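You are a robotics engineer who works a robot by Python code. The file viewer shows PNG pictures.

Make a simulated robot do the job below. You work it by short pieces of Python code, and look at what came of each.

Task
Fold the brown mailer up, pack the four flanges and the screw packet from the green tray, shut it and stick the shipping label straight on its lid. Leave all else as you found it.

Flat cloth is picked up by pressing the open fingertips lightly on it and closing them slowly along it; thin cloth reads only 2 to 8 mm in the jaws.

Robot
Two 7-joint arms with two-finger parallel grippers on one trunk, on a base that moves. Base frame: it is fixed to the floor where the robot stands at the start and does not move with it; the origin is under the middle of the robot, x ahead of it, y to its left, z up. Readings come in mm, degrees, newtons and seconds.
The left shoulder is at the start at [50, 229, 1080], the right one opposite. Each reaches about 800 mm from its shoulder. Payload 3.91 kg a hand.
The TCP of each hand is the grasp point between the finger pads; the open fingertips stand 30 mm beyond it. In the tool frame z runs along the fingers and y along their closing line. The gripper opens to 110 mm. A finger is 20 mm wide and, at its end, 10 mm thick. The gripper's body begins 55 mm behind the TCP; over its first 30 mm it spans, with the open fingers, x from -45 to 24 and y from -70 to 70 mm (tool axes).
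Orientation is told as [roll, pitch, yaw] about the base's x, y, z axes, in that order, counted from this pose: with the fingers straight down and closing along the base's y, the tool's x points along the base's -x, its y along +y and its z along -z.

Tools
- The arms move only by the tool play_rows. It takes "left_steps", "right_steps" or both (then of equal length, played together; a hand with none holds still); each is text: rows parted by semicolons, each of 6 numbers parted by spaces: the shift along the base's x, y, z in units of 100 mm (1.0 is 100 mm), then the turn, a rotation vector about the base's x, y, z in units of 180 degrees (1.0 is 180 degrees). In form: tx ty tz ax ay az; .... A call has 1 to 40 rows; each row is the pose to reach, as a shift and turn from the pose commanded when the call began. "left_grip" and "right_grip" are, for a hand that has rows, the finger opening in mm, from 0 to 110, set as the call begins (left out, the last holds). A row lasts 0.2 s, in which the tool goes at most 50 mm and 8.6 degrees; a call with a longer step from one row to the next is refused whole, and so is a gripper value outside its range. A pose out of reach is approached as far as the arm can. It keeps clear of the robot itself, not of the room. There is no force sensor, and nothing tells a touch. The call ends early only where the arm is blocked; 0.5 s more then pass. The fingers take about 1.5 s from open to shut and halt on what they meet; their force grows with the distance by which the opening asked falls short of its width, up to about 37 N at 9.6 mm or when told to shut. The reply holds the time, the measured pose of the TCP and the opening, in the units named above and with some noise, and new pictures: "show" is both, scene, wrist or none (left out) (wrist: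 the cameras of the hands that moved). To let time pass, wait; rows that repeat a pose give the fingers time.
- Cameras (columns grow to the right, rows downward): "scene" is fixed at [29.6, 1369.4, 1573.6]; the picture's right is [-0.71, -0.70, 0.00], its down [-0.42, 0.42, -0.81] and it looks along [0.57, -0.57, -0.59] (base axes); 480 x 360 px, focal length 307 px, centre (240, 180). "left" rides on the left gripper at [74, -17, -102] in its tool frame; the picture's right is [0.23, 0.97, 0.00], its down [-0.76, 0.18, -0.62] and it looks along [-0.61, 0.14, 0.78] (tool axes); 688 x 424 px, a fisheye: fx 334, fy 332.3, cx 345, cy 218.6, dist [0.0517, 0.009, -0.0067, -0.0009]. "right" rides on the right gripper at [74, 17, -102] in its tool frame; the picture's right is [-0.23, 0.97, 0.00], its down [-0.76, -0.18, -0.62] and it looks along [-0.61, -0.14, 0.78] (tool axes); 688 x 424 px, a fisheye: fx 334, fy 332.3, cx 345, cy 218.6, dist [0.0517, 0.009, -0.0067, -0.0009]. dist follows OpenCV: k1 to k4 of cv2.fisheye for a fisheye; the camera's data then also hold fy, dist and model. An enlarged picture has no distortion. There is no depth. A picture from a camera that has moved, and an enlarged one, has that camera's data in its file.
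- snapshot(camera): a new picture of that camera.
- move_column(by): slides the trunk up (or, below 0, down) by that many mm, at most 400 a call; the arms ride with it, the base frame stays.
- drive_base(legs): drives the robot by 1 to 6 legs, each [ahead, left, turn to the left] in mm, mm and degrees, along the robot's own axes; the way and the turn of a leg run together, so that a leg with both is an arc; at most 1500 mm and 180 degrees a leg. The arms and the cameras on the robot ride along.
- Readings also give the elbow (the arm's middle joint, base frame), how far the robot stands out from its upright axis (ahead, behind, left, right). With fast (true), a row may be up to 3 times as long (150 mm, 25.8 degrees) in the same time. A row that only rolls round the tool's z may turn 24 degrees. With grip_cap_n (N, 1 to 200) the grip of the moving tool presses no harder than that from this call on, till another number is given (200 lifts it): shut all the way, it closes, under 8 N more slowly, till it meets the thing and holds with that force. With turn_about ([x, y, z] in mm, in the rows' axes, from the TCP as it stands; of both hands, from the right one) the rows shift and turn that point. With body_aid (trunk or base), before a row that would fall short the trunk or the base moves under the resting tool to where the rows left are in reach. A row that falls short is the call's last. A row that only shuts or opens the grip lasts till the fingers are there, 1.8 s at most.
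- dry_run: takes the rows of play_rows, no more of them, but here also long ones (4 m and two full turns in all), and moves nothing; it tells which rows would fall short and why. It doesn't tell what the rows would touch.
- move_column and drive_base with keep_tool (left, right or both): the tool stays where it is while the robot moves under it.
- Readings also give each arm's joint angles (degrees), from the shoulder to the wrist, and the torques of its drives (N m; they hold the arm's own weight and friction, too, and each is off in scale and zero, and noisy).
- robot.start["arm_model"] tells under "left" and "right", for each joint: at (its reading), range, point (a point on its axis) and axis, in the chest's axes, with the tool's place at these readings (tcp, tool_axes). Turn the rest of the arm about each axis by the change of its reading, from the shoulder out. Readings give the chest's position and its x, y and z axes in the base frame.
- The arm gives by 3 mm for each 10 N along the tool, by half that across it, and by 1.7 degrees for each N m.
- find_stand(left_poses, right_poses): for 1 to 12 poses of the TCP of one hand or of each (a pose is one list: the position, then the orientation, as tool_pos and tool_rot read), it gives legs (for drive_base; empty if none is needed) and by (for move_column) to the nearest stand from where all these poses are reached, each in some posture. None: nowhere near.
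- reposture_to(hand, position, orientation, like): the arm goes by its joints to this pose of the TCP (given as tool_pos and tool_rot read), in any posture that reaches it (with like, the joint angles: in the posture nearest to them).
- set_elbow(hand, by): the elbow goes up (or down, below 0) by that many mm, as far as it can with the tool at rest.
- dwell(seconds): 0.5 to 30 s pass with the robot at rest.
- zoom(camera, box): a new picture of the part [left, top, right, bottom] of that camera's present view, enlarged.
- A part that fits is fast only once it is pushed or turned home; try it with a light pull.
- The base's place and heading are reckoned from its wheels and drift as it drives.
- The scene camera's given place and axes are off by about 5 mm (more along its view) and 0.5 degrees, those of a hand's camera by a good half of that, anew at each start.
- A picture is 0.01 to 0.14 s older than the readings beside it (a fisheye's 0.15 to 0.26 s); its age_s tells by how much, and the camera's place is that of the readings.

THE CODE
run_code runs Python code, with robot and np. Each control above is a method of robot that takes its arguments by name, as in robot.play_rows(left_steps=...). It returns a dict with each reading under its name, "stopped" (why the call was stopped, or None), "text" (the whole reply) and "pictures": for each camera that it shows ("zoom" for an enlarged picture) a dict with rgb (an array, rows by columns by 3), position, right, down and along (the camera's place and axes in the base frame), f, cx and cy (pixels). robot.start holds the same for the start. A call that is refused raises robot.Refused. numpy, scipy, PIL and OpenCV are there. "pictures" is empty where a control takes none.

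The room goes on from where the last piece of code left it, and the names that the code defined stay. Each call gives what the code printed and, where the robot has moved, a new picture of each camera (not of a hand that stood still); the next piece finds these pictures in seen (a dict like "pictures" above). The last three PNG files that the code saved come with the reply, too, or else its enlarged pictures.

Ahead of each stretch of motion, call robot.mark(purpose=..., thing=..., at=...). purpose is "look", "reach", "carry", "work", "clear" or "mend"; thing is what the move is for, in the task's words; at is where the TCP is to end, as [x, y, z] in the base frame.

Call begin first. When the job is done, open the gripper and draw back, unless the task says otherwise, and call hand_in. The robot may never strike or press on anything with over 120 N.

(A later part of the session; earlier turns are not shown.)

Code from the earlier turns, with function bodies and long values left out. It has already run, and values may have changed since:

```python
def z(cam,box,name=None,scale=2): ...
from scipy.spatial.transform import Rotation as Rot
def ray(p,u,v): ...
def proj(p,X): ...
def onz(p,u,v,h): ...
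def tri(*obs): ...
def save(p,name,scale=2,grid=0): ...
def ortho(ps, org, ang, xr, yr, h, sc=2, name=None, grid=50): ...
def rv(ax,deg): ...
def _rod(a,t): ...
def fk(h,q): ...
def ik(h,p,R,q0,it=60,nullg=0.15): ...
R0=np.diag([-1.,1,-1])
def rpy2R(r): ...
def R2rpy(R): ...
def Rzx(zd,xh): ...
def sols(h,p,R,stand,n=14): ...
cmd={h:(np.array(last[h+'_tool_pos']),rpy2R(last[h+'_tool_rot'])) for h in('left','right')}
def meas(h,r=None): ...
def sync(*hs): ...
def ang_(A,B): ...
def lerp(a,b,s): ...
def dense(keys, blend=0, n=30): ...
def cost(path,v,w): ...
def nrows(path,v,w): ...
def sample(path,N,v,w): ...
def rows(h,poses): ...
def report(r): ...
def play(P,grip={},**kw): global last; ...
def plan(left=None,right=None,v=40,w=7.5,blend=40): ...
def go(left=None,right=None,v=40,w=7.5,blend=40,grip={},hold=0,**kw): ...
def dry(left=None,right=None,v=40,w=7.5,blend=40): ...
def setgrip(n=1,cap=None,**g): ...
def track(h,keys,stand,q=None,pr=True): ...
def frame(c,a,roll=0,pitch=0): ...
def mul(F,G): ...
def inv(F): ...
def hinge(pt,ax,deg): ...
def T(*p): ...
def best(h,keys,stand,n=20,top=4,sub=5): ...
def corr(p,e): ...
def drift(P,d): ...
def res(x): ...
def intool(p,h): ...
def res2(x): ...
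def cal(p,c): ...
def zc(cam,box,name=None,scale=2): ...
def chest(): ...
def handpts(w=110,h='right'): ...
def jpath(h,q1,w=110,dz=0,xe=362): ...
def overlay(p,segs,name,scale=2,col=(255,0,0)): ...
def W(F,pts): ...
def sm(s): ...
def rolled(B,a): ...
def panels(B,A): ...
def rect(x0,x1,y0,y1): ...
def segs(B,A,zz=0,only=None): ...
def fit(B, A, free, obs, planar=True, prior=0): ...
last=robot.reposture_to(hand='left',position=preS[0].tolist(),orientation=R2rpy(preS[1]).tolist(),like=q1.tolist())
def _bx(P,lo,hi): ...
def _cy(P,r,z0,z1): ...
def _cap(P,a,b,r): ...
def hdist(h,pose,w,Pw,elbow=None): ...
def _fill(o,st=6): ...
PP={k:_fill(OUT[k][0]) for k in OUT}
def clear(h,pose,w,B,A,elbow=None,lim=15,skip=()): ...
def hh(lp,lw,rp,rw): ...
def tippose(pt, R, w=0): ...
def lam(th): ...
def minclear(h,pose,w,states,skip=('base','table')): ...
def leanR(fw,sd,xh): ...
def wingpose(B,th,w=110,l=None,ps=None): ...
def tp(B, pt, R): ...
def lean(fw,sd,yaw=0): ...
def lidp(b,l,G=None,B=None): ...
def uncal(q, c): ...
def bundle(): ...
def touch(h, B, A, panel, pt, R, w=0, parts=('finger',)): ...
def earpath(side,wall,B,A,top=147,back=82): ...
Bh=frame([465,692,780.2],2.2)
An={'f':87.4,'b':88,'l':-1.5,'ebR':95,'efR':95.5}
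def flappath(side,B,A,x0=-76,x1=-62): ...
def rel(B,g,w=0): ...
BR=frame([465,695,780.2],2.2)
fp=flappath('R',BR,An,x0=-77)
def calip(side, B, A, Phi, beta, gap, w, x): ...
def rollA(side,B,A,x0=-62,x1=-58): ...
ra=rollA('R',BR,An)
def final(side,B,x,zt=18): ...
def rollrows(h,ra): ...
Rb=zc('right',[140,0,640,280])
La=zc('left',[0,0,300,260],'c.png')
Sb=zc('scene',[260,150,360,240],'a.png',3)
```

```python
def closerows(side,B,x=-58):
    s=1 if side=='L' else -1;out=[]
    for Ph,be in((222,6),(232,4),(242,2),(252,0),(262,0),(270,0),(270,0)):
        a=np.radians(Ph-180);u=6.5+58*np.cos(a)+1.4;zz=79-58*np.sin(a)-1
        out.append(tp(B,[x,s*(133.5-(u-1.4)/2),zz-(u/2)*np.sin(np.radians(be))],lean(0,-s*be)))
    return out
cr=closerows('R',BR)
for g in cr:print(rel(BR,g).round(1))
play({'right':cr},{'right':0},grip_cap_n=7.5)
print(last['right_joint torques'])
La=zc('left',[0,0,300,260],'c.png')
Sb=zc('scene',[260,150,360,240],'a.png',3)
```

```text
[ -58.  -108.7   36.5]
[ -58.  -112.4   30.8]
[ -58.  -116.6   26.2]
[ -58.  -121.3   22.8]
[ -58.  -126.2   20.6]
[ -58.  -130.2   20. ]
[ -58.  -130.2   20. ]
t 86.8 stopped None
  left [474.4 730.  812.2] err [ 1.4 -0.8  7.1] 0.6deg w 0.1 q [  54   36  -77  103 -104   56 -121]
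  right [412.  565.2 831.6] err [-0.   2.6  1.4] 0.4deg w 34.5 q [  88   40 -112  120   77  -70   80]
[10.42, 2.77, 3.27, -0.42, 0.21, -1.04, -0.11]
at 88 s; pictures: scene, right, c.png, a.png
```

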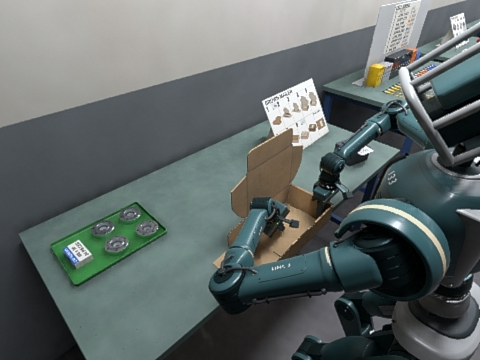

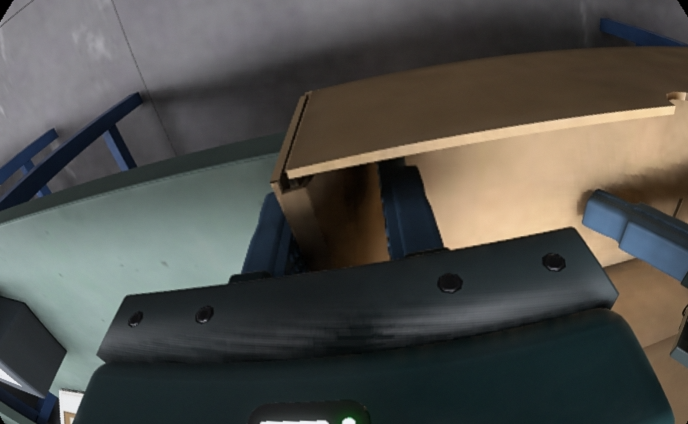

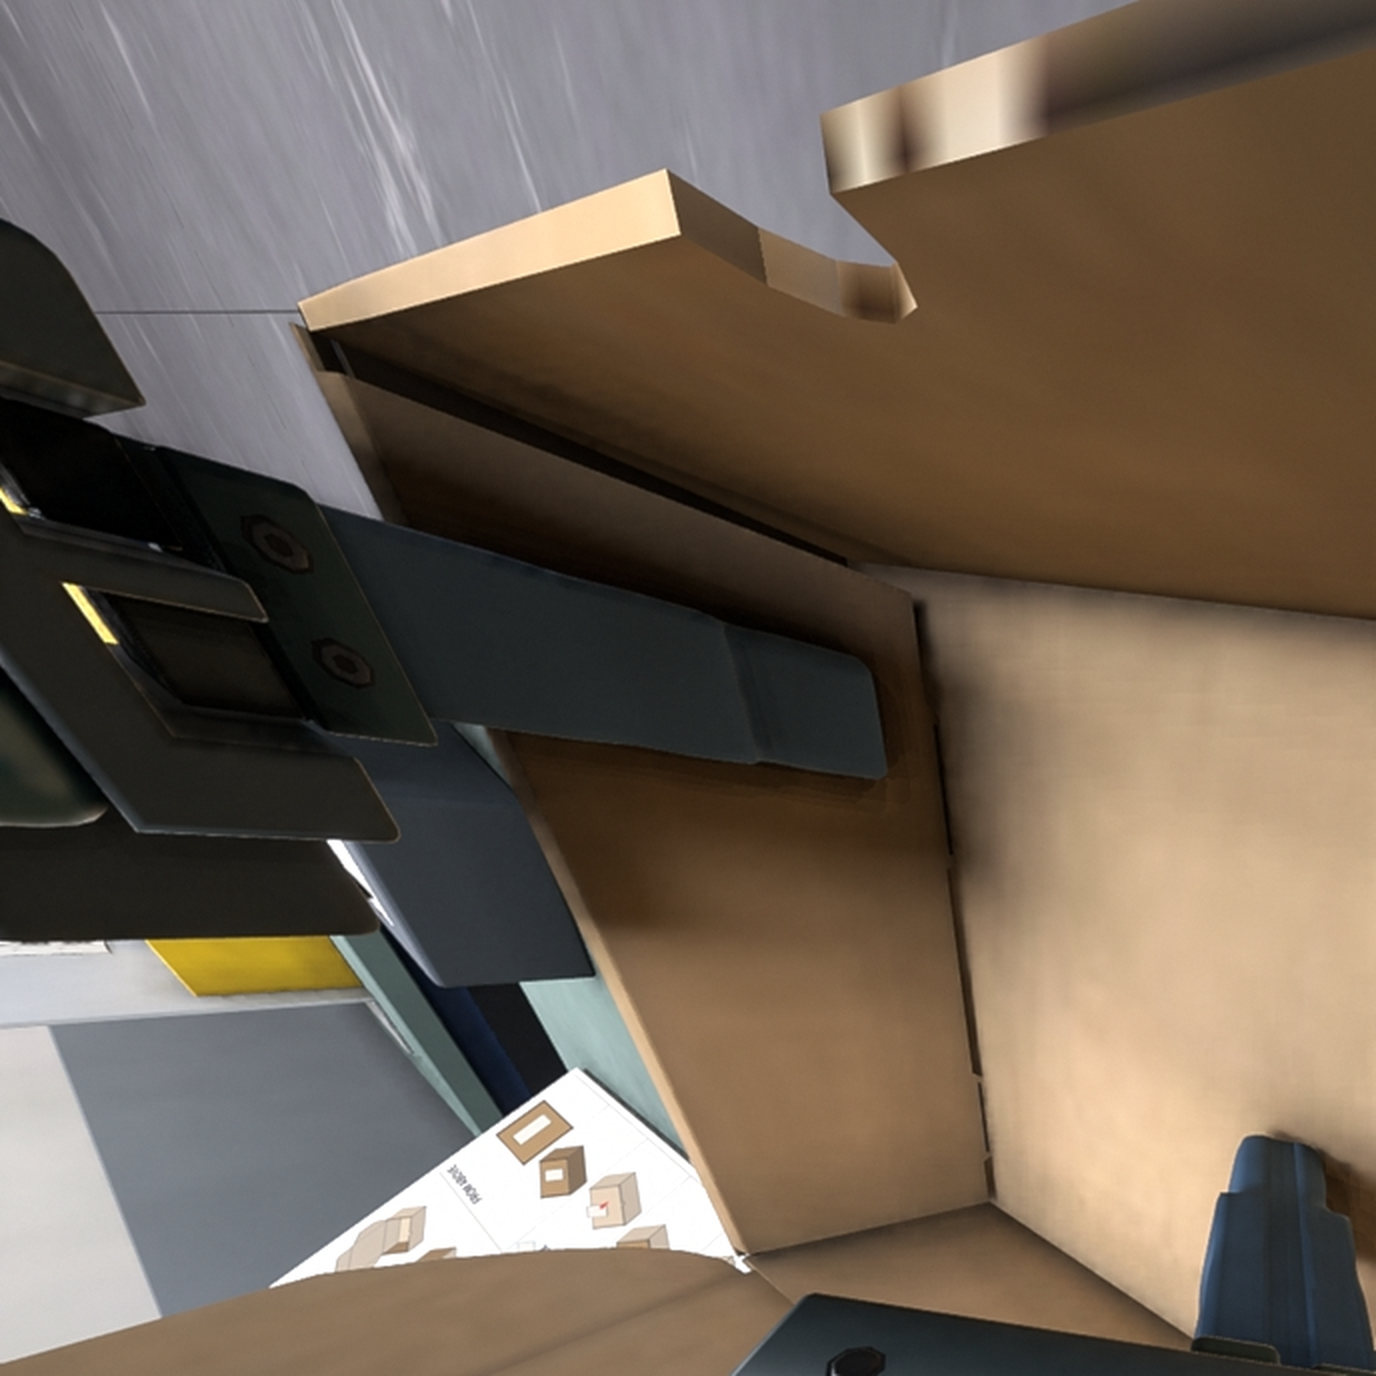

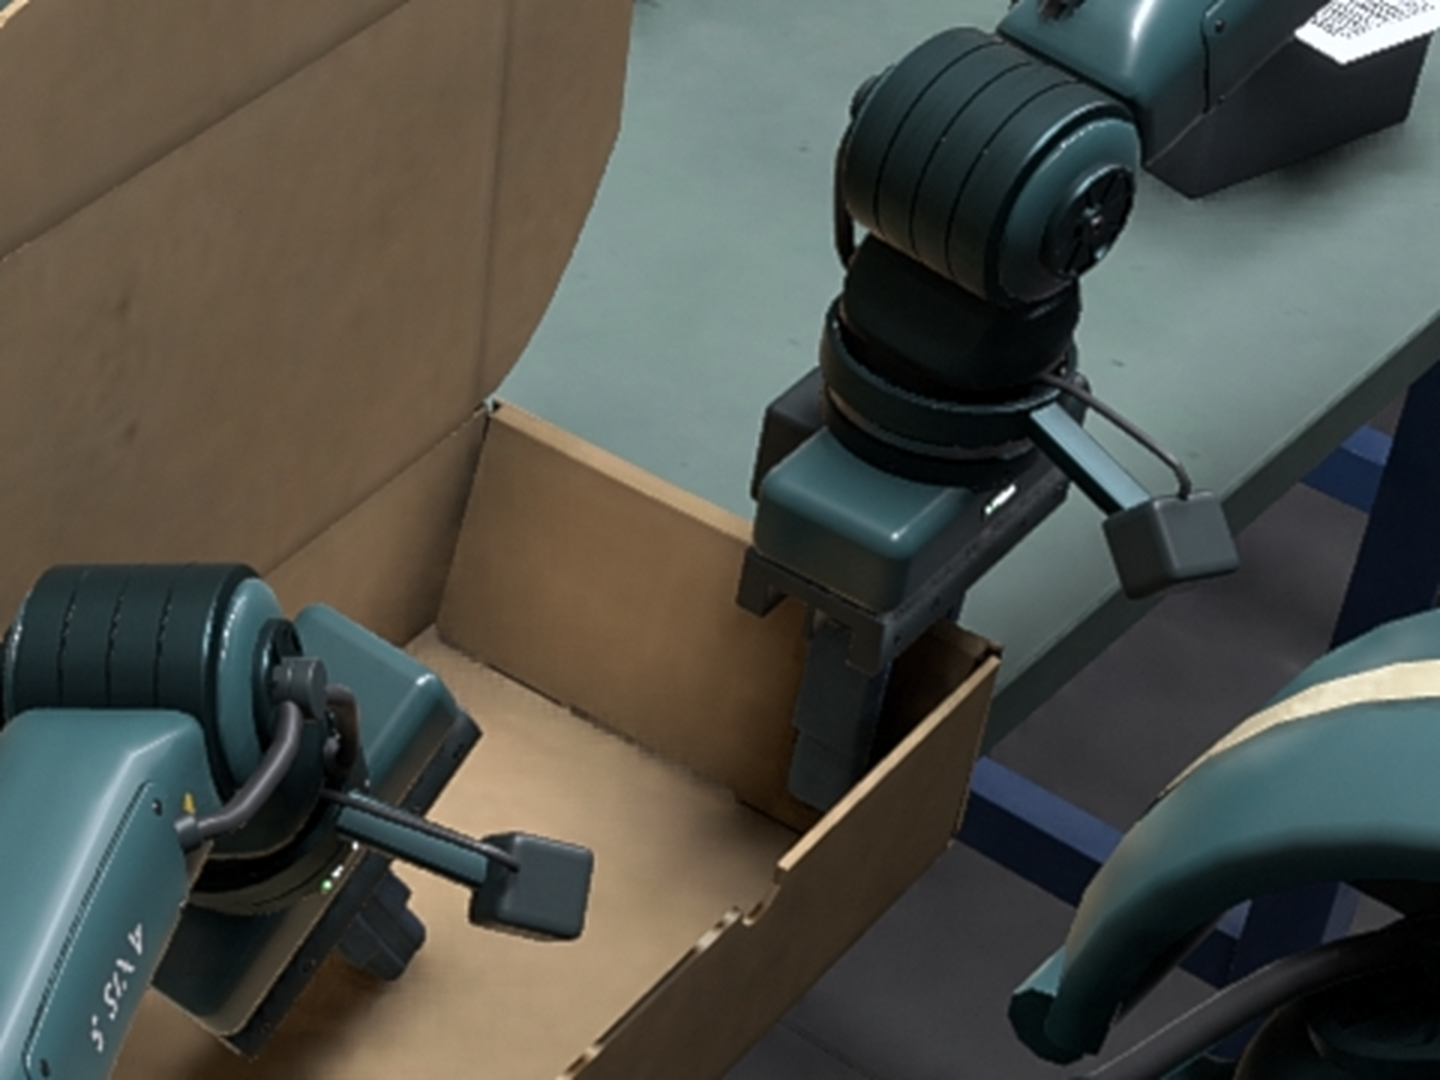

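```python
setgrip(right=0,cap=36)
print(last['right_joint torques'])
La=zc('left',[0,0,300,260],'c.png')
Sb=zc('scene',[260,150,360,240],'a.png',3)
```

```text
t 88.5 stopped None
  left [473.9 730.6 811.2] err [ 0.9 -0.2  6.1] 0.7deg w 0.1 q [  54   36  -77  103 -104   56 -121]
  right [411.5 560.9 832.7] err [-0.5 -1.7  2.5] 1.4deg w 21.4 q [  88   41 -112  120   77  -69   79]
[9.37, -0.01, 3.47, 1.09, 0.4, -0.16, 0.24]
at 89 s; pictures: scene, right, c.png, a.png
```

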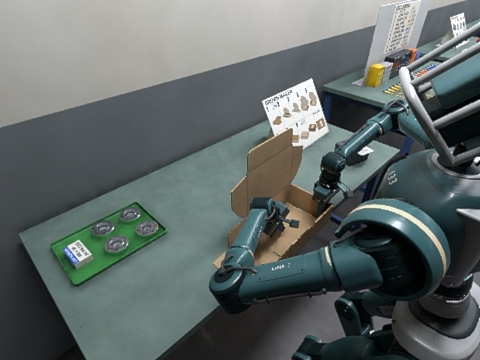

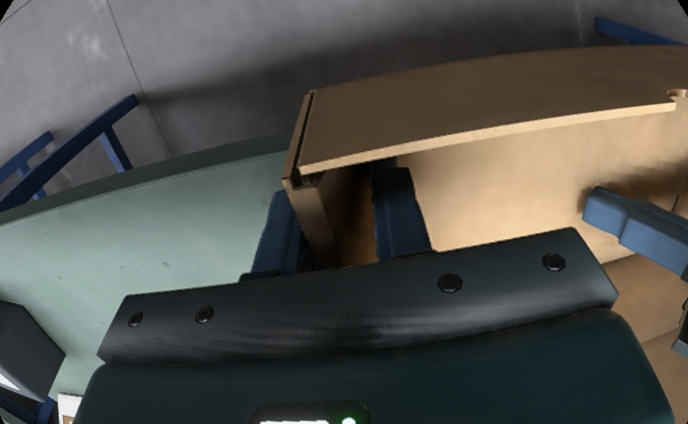

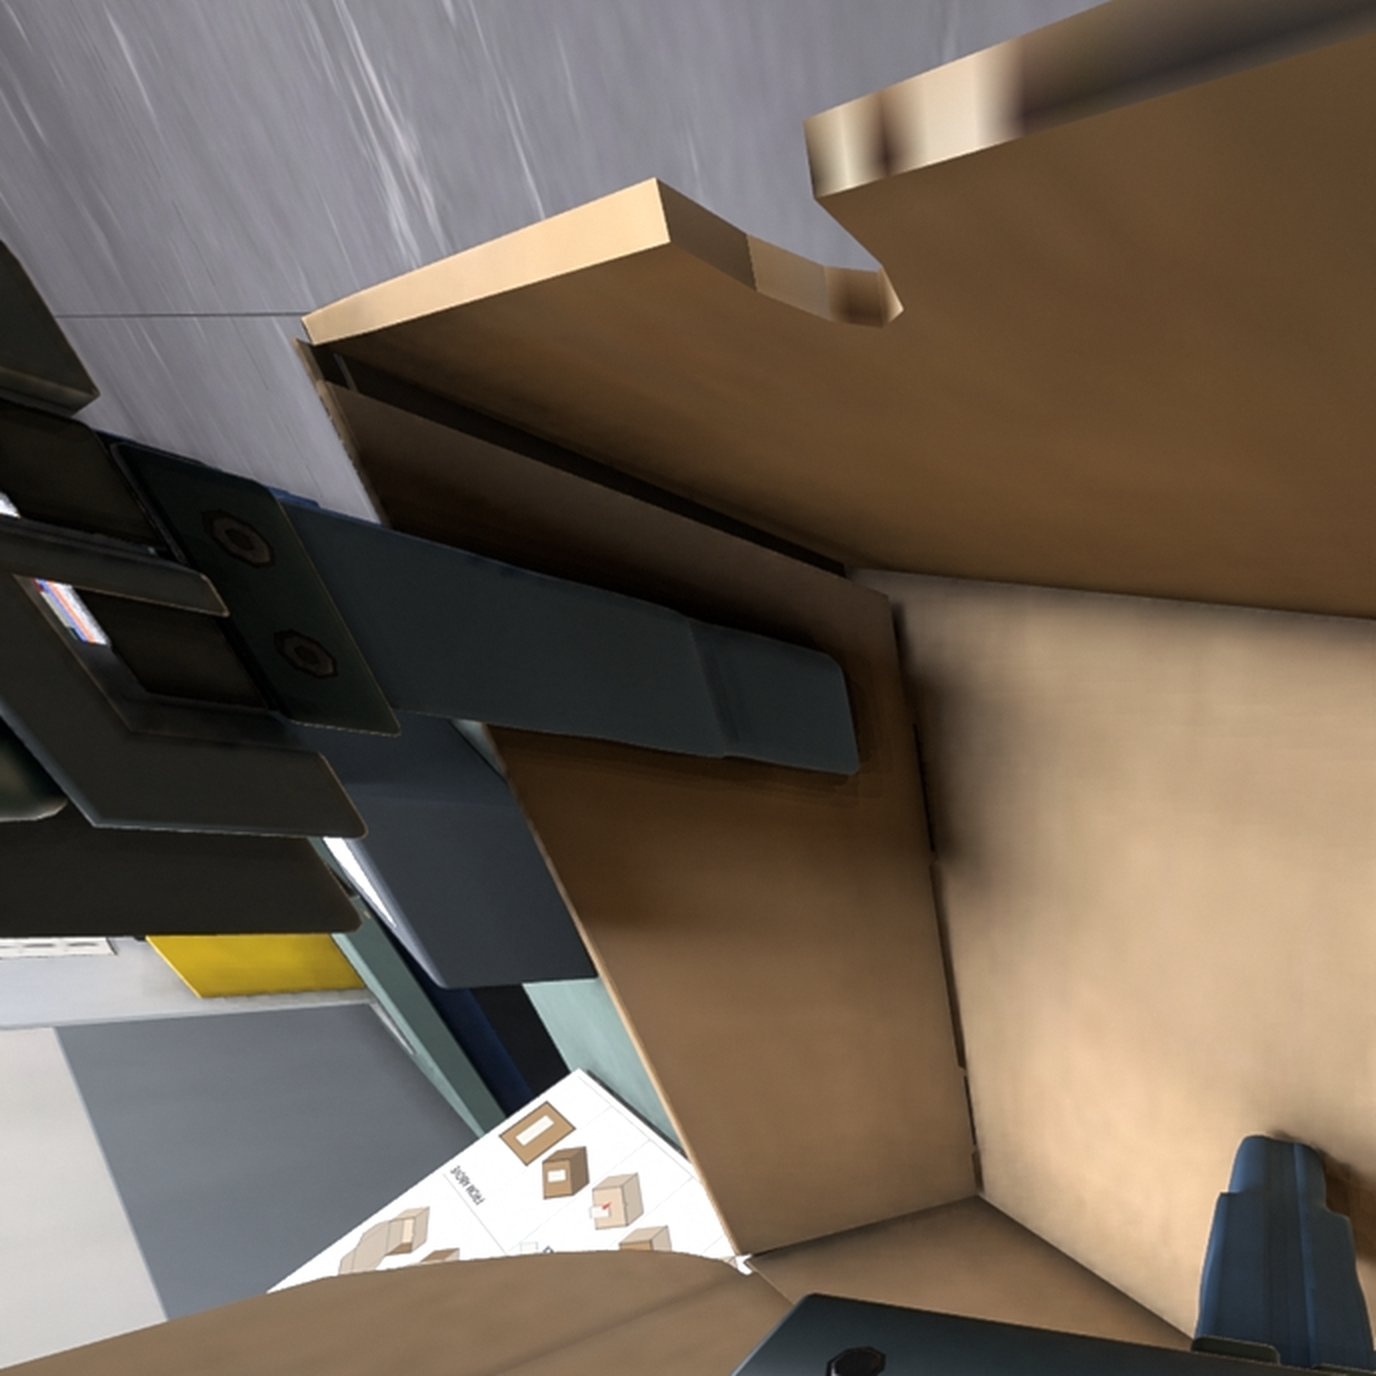

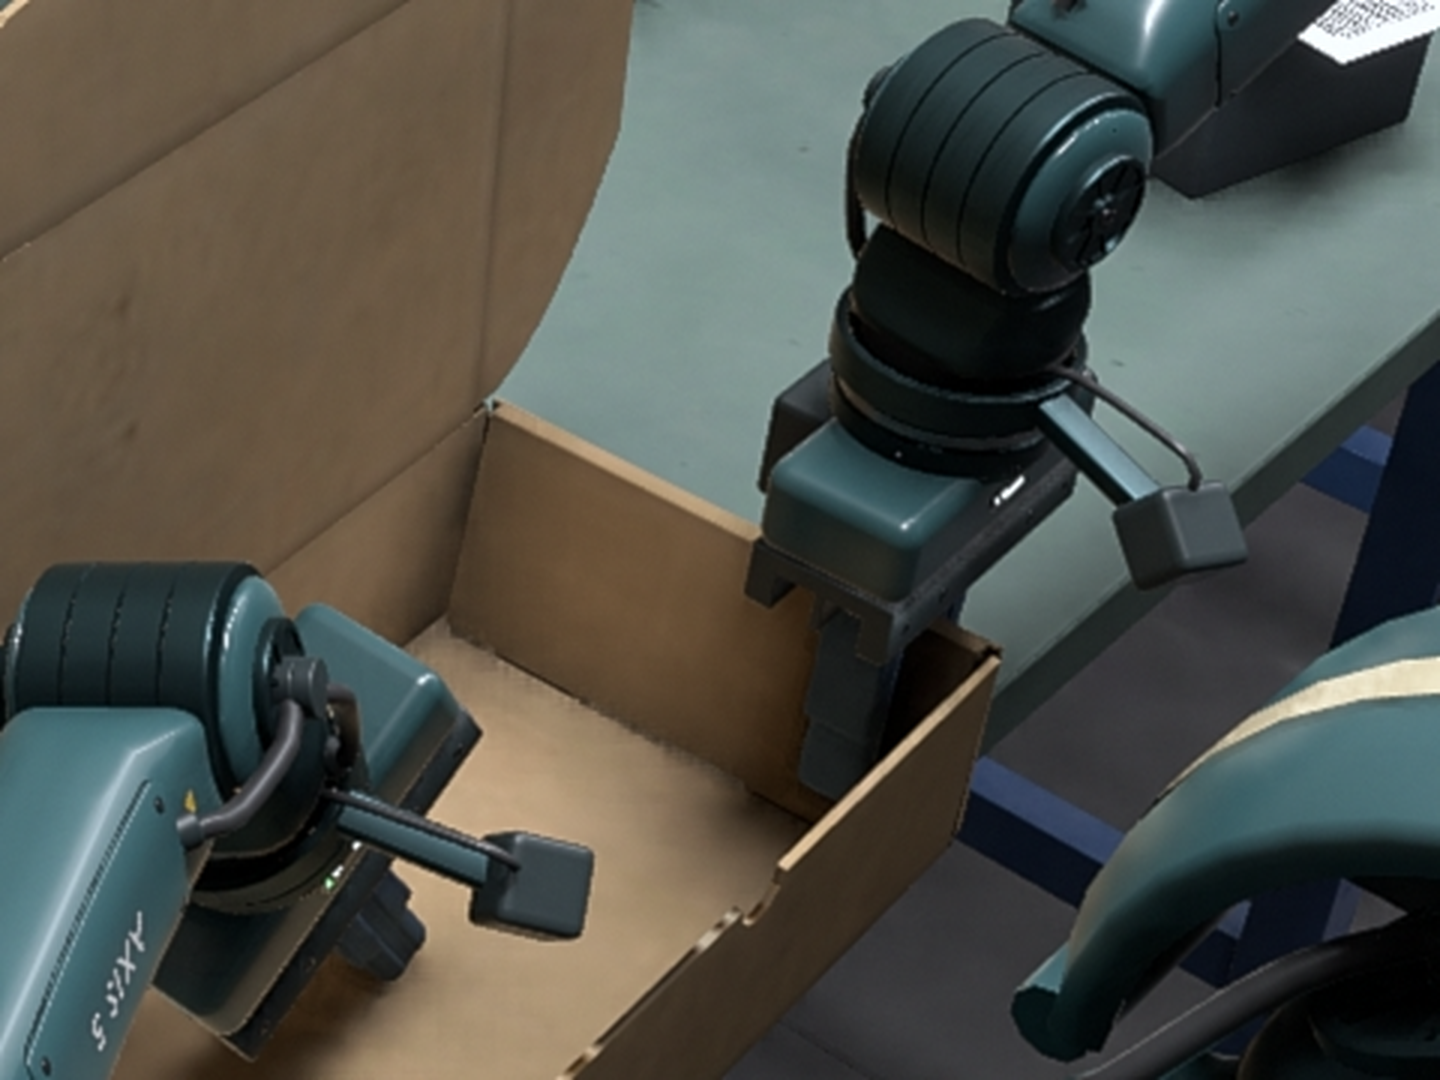

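```python
La=zc('left',[0,0,300,260])
for n,uv in(('front corner',(890,597)),('tab1a',(918,727)),('tab1b',(932,850)),('tab2a',(968,1075)),('tab2b',(978,1150)),('back corner',(980,1195))):
    print(n,W(inv(Bh),onz(La,uv[0]/2,uv[1]/2,781.6)))
t1=zc('left',[135,45,215,150],'a.png',2)
t2=zc('right',[255,80,385,270],'b.png',2)
t3=zc('left',[40,0,130,80],'c.png',2)
```

```text
front corner [ -83.34 -121.43    1.4 ]
tab1a [ -59.76 -116.99    1.4 ]
tab1b [ -31.96 -118.31    1.4 ]
tab2a [  36.43 -115.02    1.4 ]
tab2b [  67.54 -114.92    1.4 ]
back corner [  90.51 -117.76    1.4 ]
at 89 s; pictures: a.png, b.png, c.png
```

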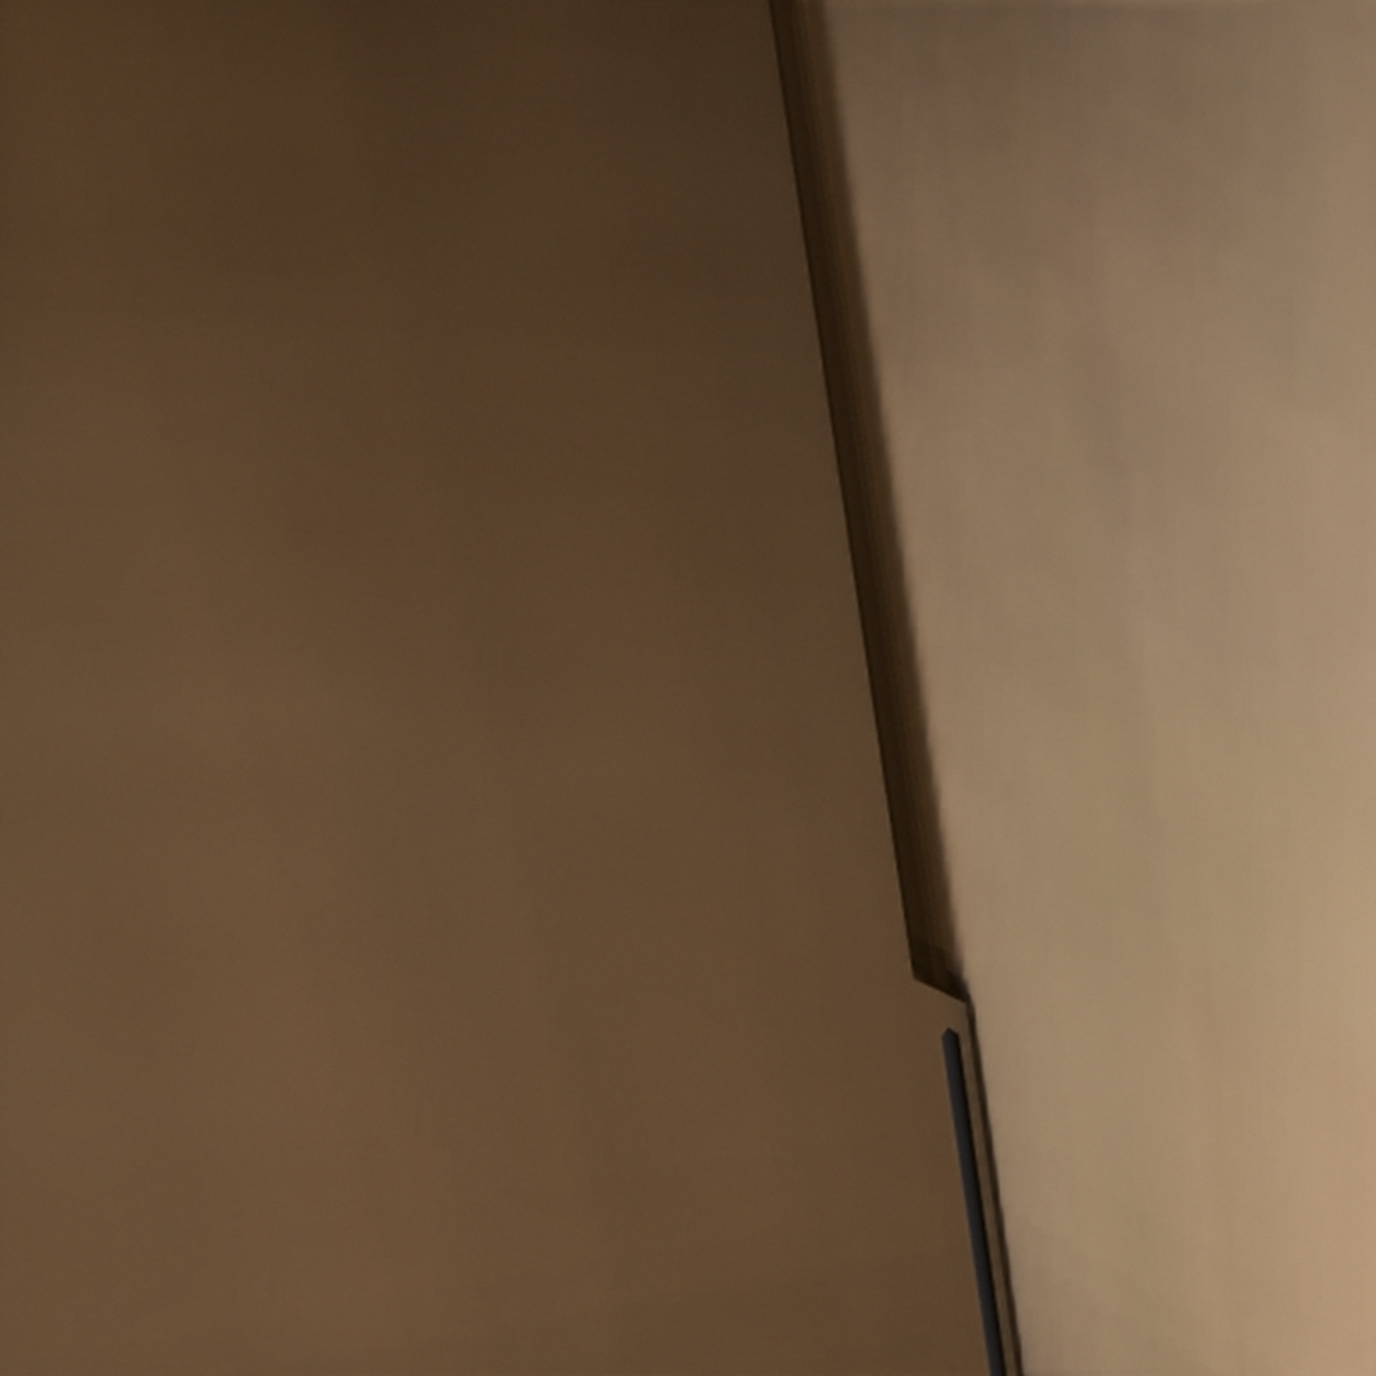

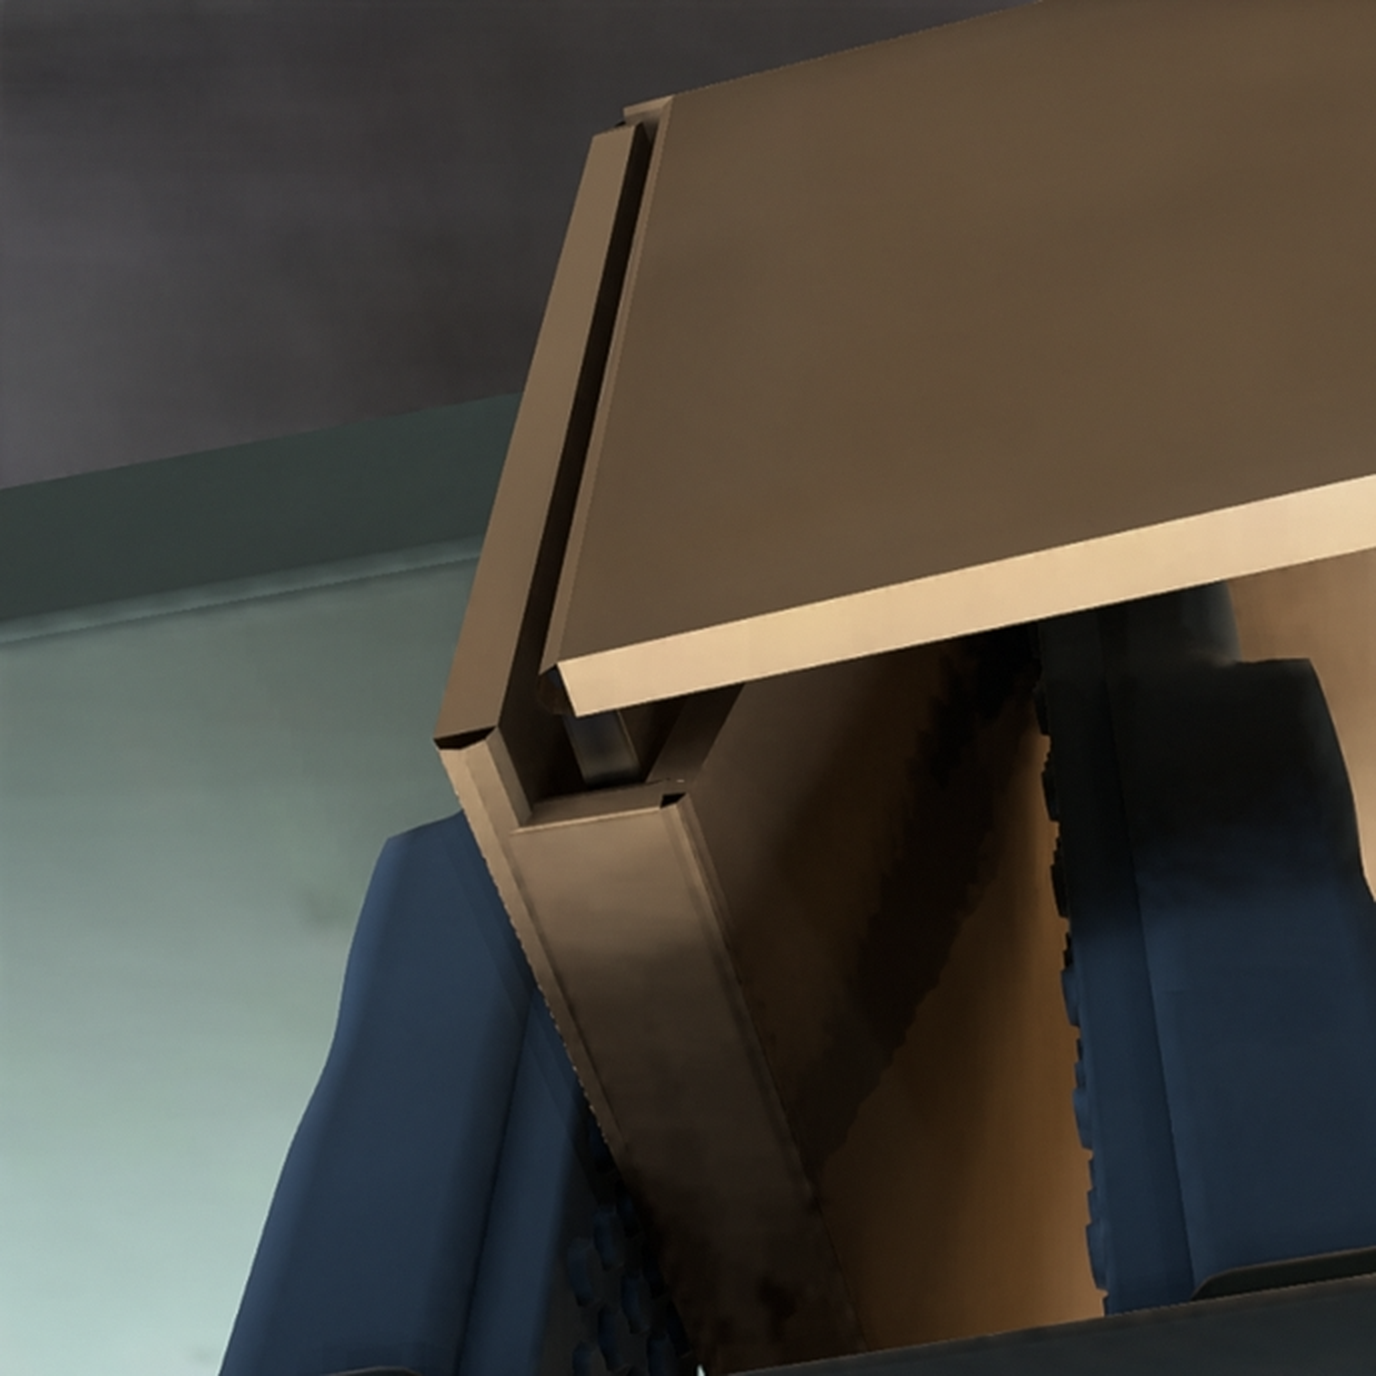

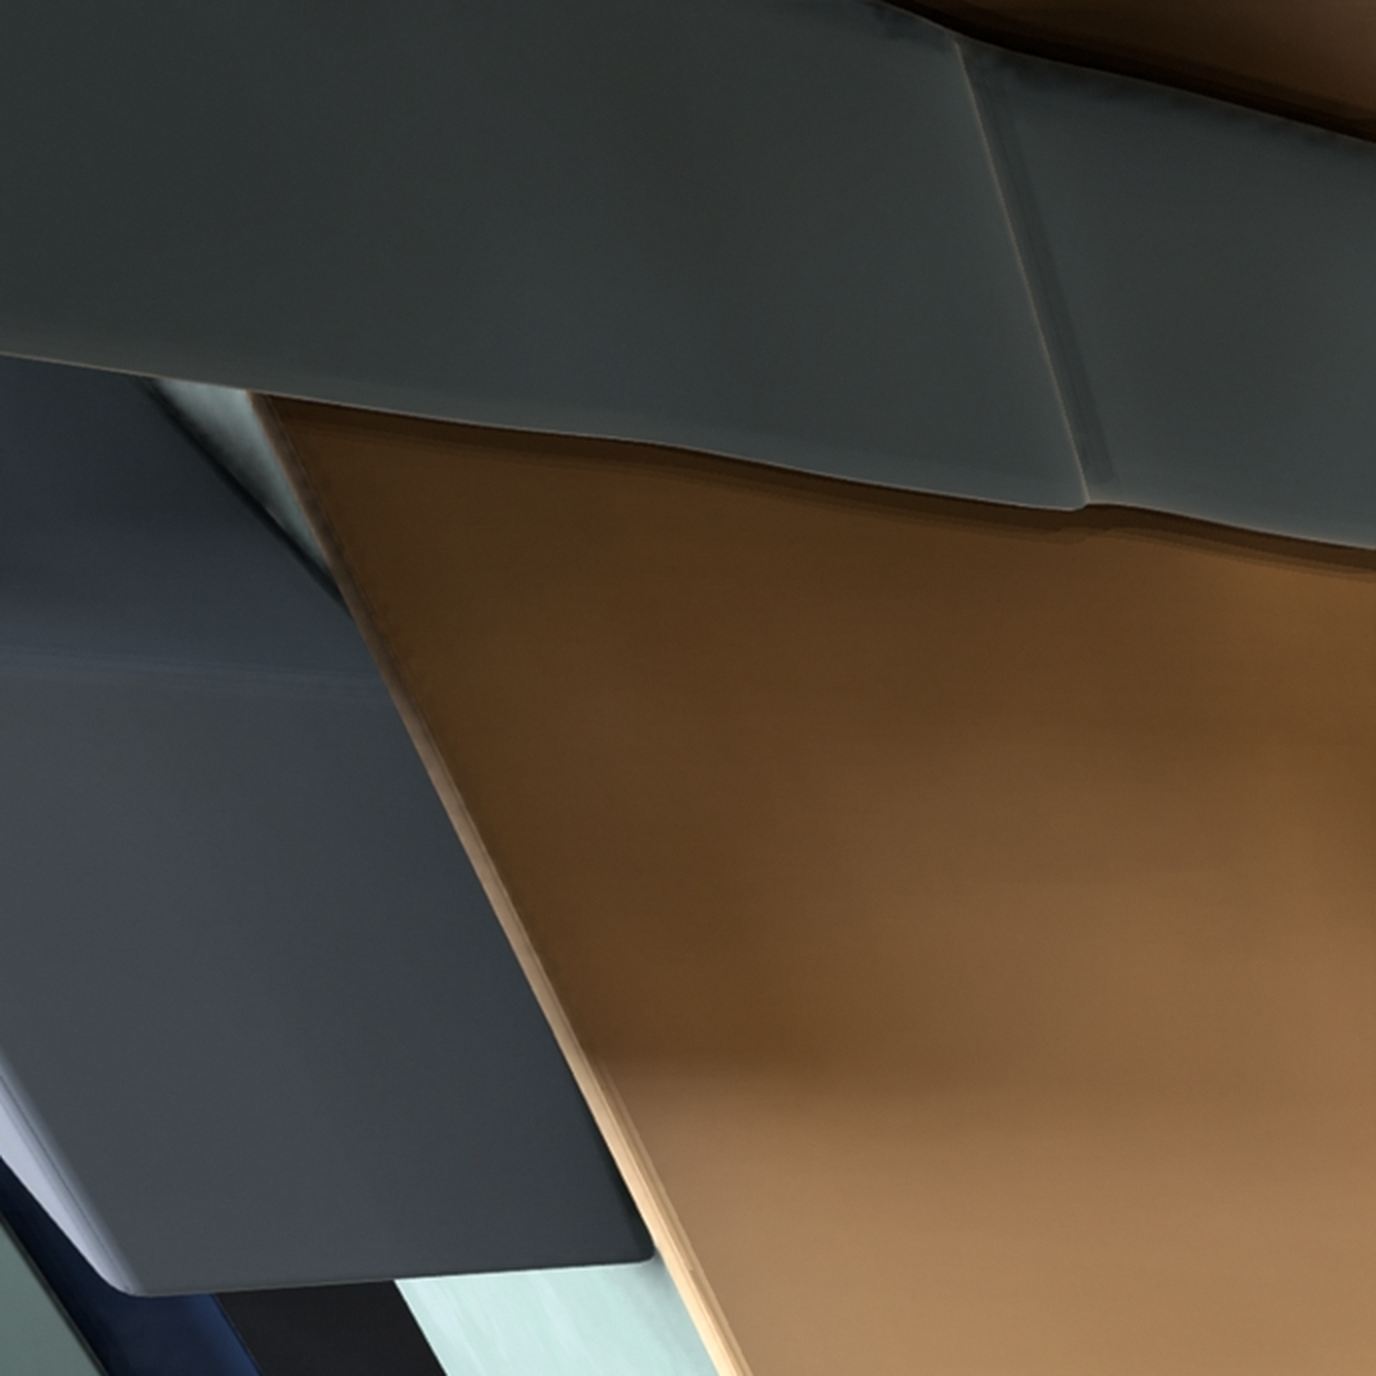

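```python
p,R=meas('right');print('rot err',Rot.from_matrix(R@cmd['right'][1].T).as_rotvec()*57.3)
g=tp(BR,[-56,-129.5,5.5],lean(0,-1))
robot.mark(purpose='work',thing='tabs of the right side wall into their slots',at=g[0].round().tolist())
c=cmd['right']
play({'right':[c,lerp(c,g,.4),lerp(c,g,.8),g]},{'right':33})
Sb=zc('scene',[260,150,360,240],'b.png',2)
g2=tp(BR,[-56,-132.5,5.5],lean(0,-1))
play({'right':[lerp(g,g2,.5),g2,g2,g2,g2]},{'right':0},grip_cap_n=200)
print(last['right_joint torques'])
La=zc('left',[0,0,300,260],'c.png')
t2=zc('right',[255,80,385,270],'a.png',1)
```

```text
rot err [ 1.31 -0.35  0.  ]
t 90.0 stopped None
  left [473.9 730.7 811.2] err [ 0.9 -0.1  6.1] 0.6deg w 0.1 q [  54   36  -77  103 -104   56 -121]
  right [414.  564.7 818.2] err [0.  0.7 2.5] 0.6deg w 33.2 q [  87   39 -113  118   75  -70   80]
t 91.1 stopped None
  left [474.1 732.1 812.1] err [1.1 1.3 7. ] 0.4deg w 0.1 q [  54   36  -77  103 -104   56 -121]
  right [413.6 557.7 818. ] err [-0.5 -3.3  2.3] 0.6deg w 8.5 q [  87   40 -113  118   75  -70   79]
[9.18, -1.9, 5.61, 0.94, 0.13, 1.16, -0.05]
at 91 s; pictures: scene, right, b.png, c.png, a.png
```

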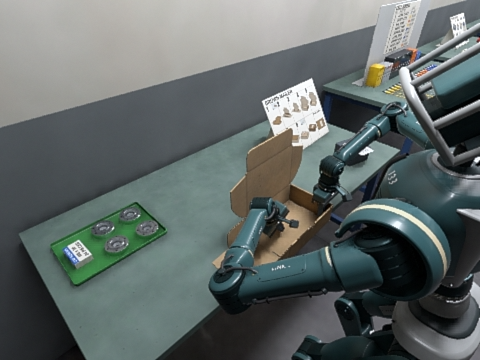

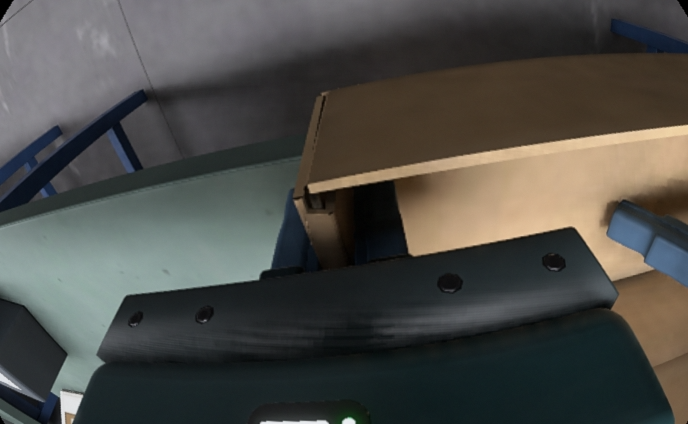

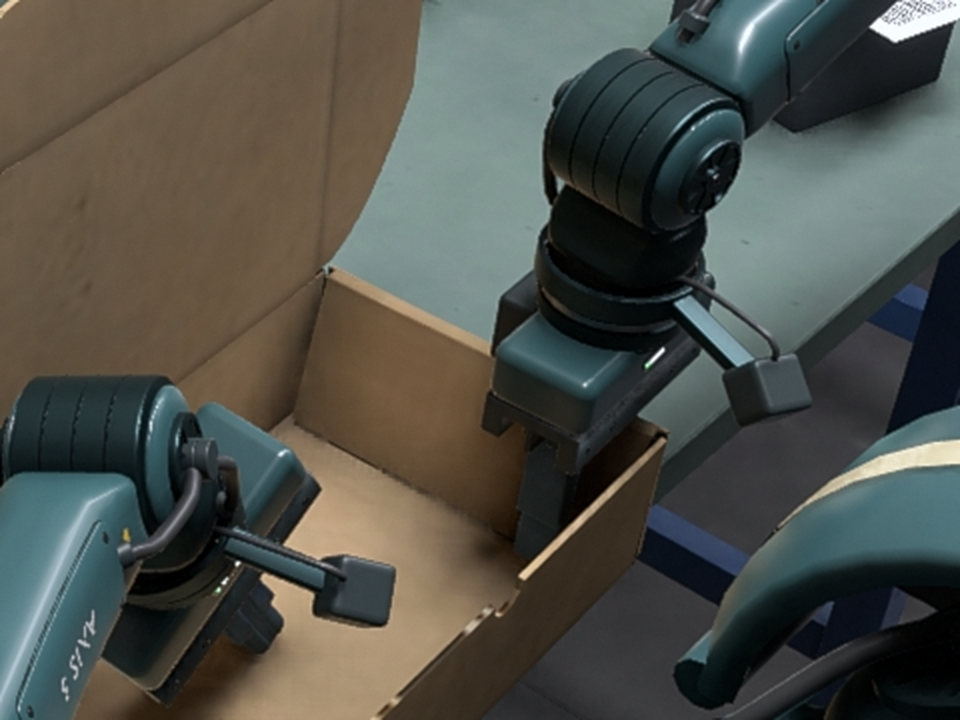

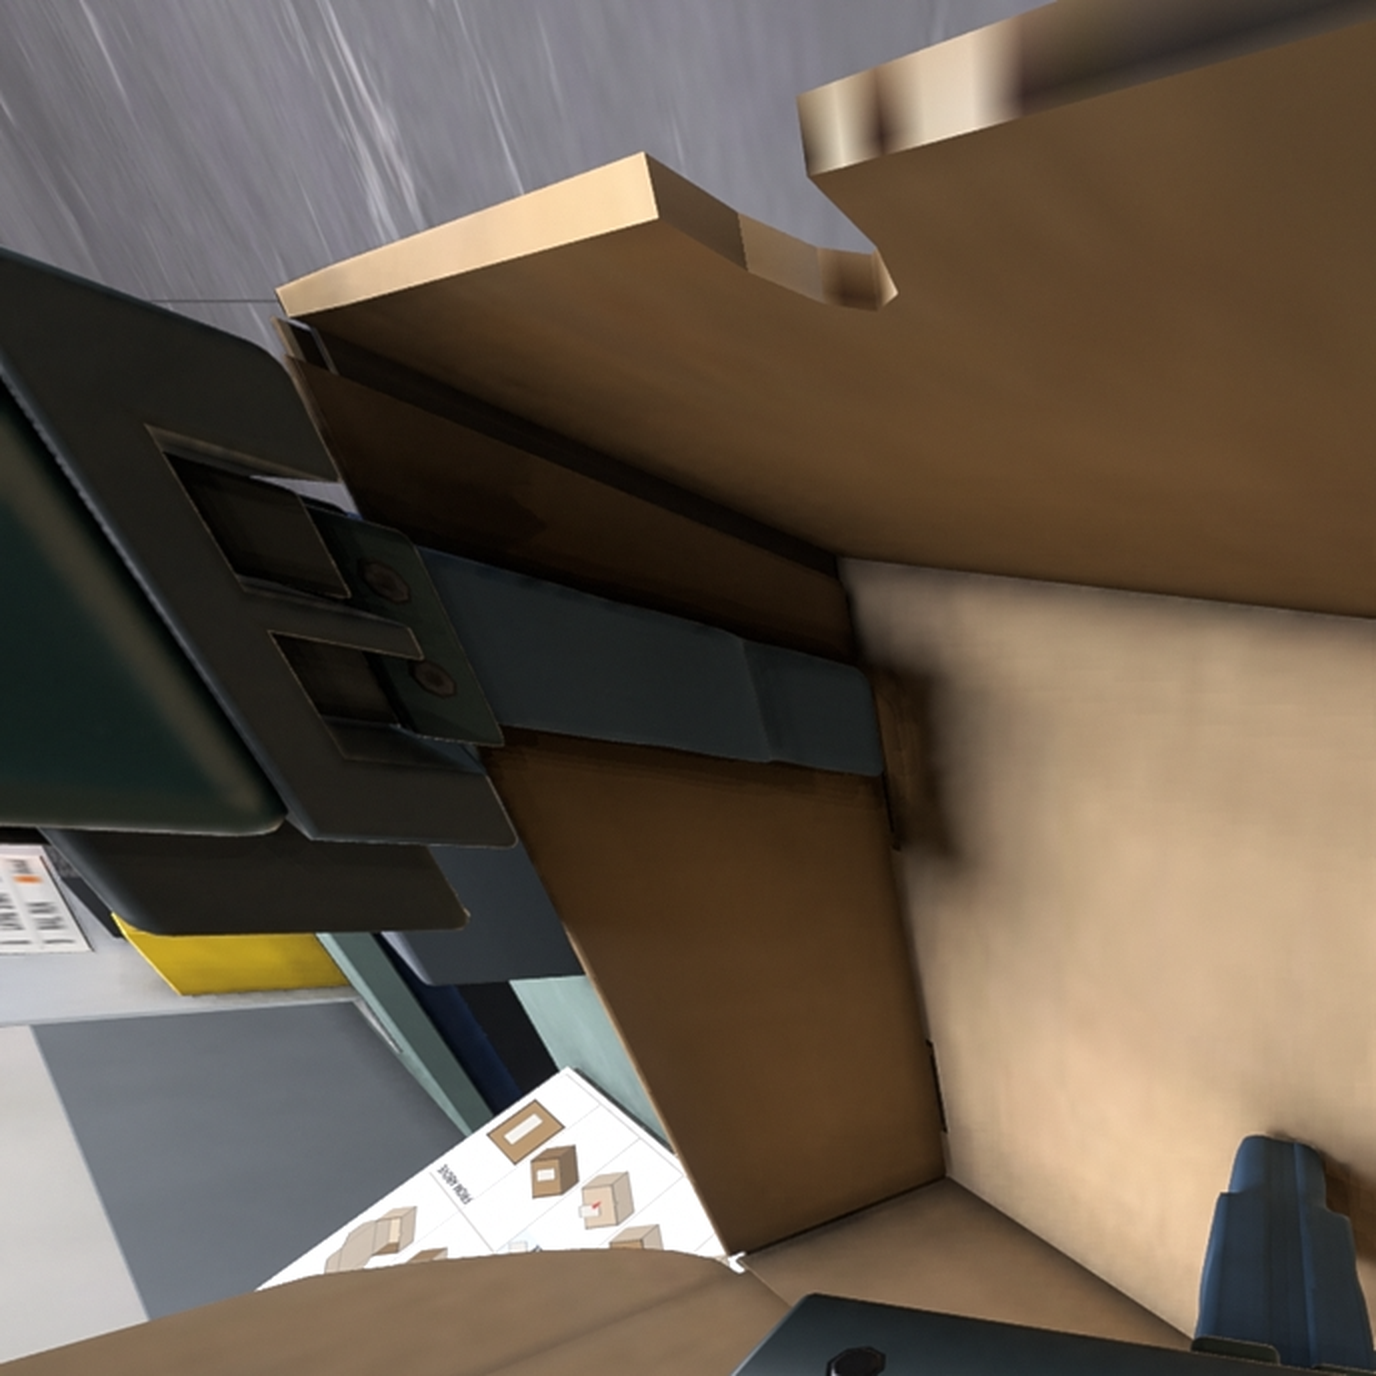

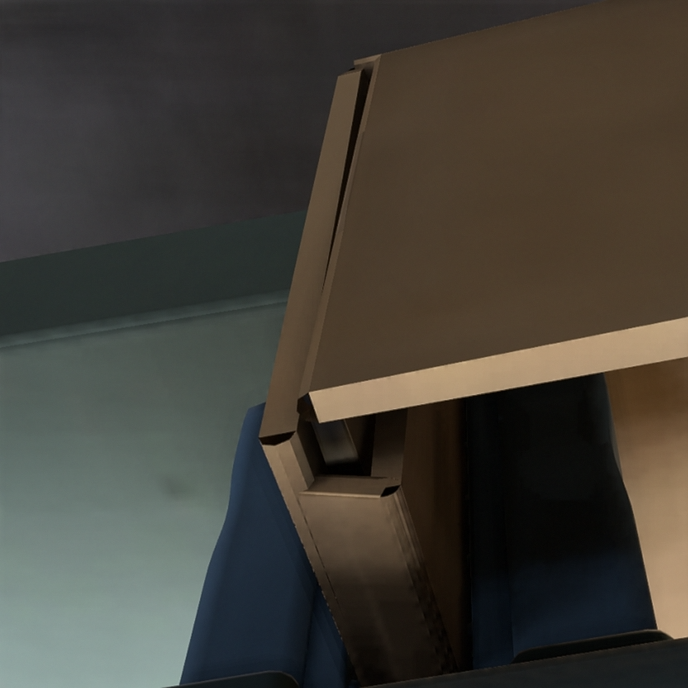

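```python
robot.mark(purpose='clear',thing='right side wall of the brown mailer',at=(cmd['right'][0]+[0,0,90]).round().tolist())
c=cmd['right'];g=(c[0]+[0,-3,90],c[1])
play({'right':[(c[0]+[0,-3,0],c[1]),(c[0]+[0,-3,4],c[1])]+[lerp((c[0]+[0,-3,0],c[1]),g,s) for s in(.2,.45,.7,.9,1)]},{'right':40})
La=zc('left',[0,0,300,260],'c.png');Rb=zc('right',[140,0,640,280],'b.png');t1=zc('left',[135,45,235,170],'a.png',1)
```

```text
t 93.0 stopped None
  left [474.3 731.9 812.1] err [1.3 1.1 7. ] 0.6deg w 0.1 q [  54   36  -77  103 -104   56 -121]
  right [413.5 557.3 906.8] err [-0.6 -0.7  1.1] 0.2deg w 40.0 q [  98   43 -108  124   88  -77   78]
at 93 s; pictures: scene, right, c.png, b.png, a.png
```

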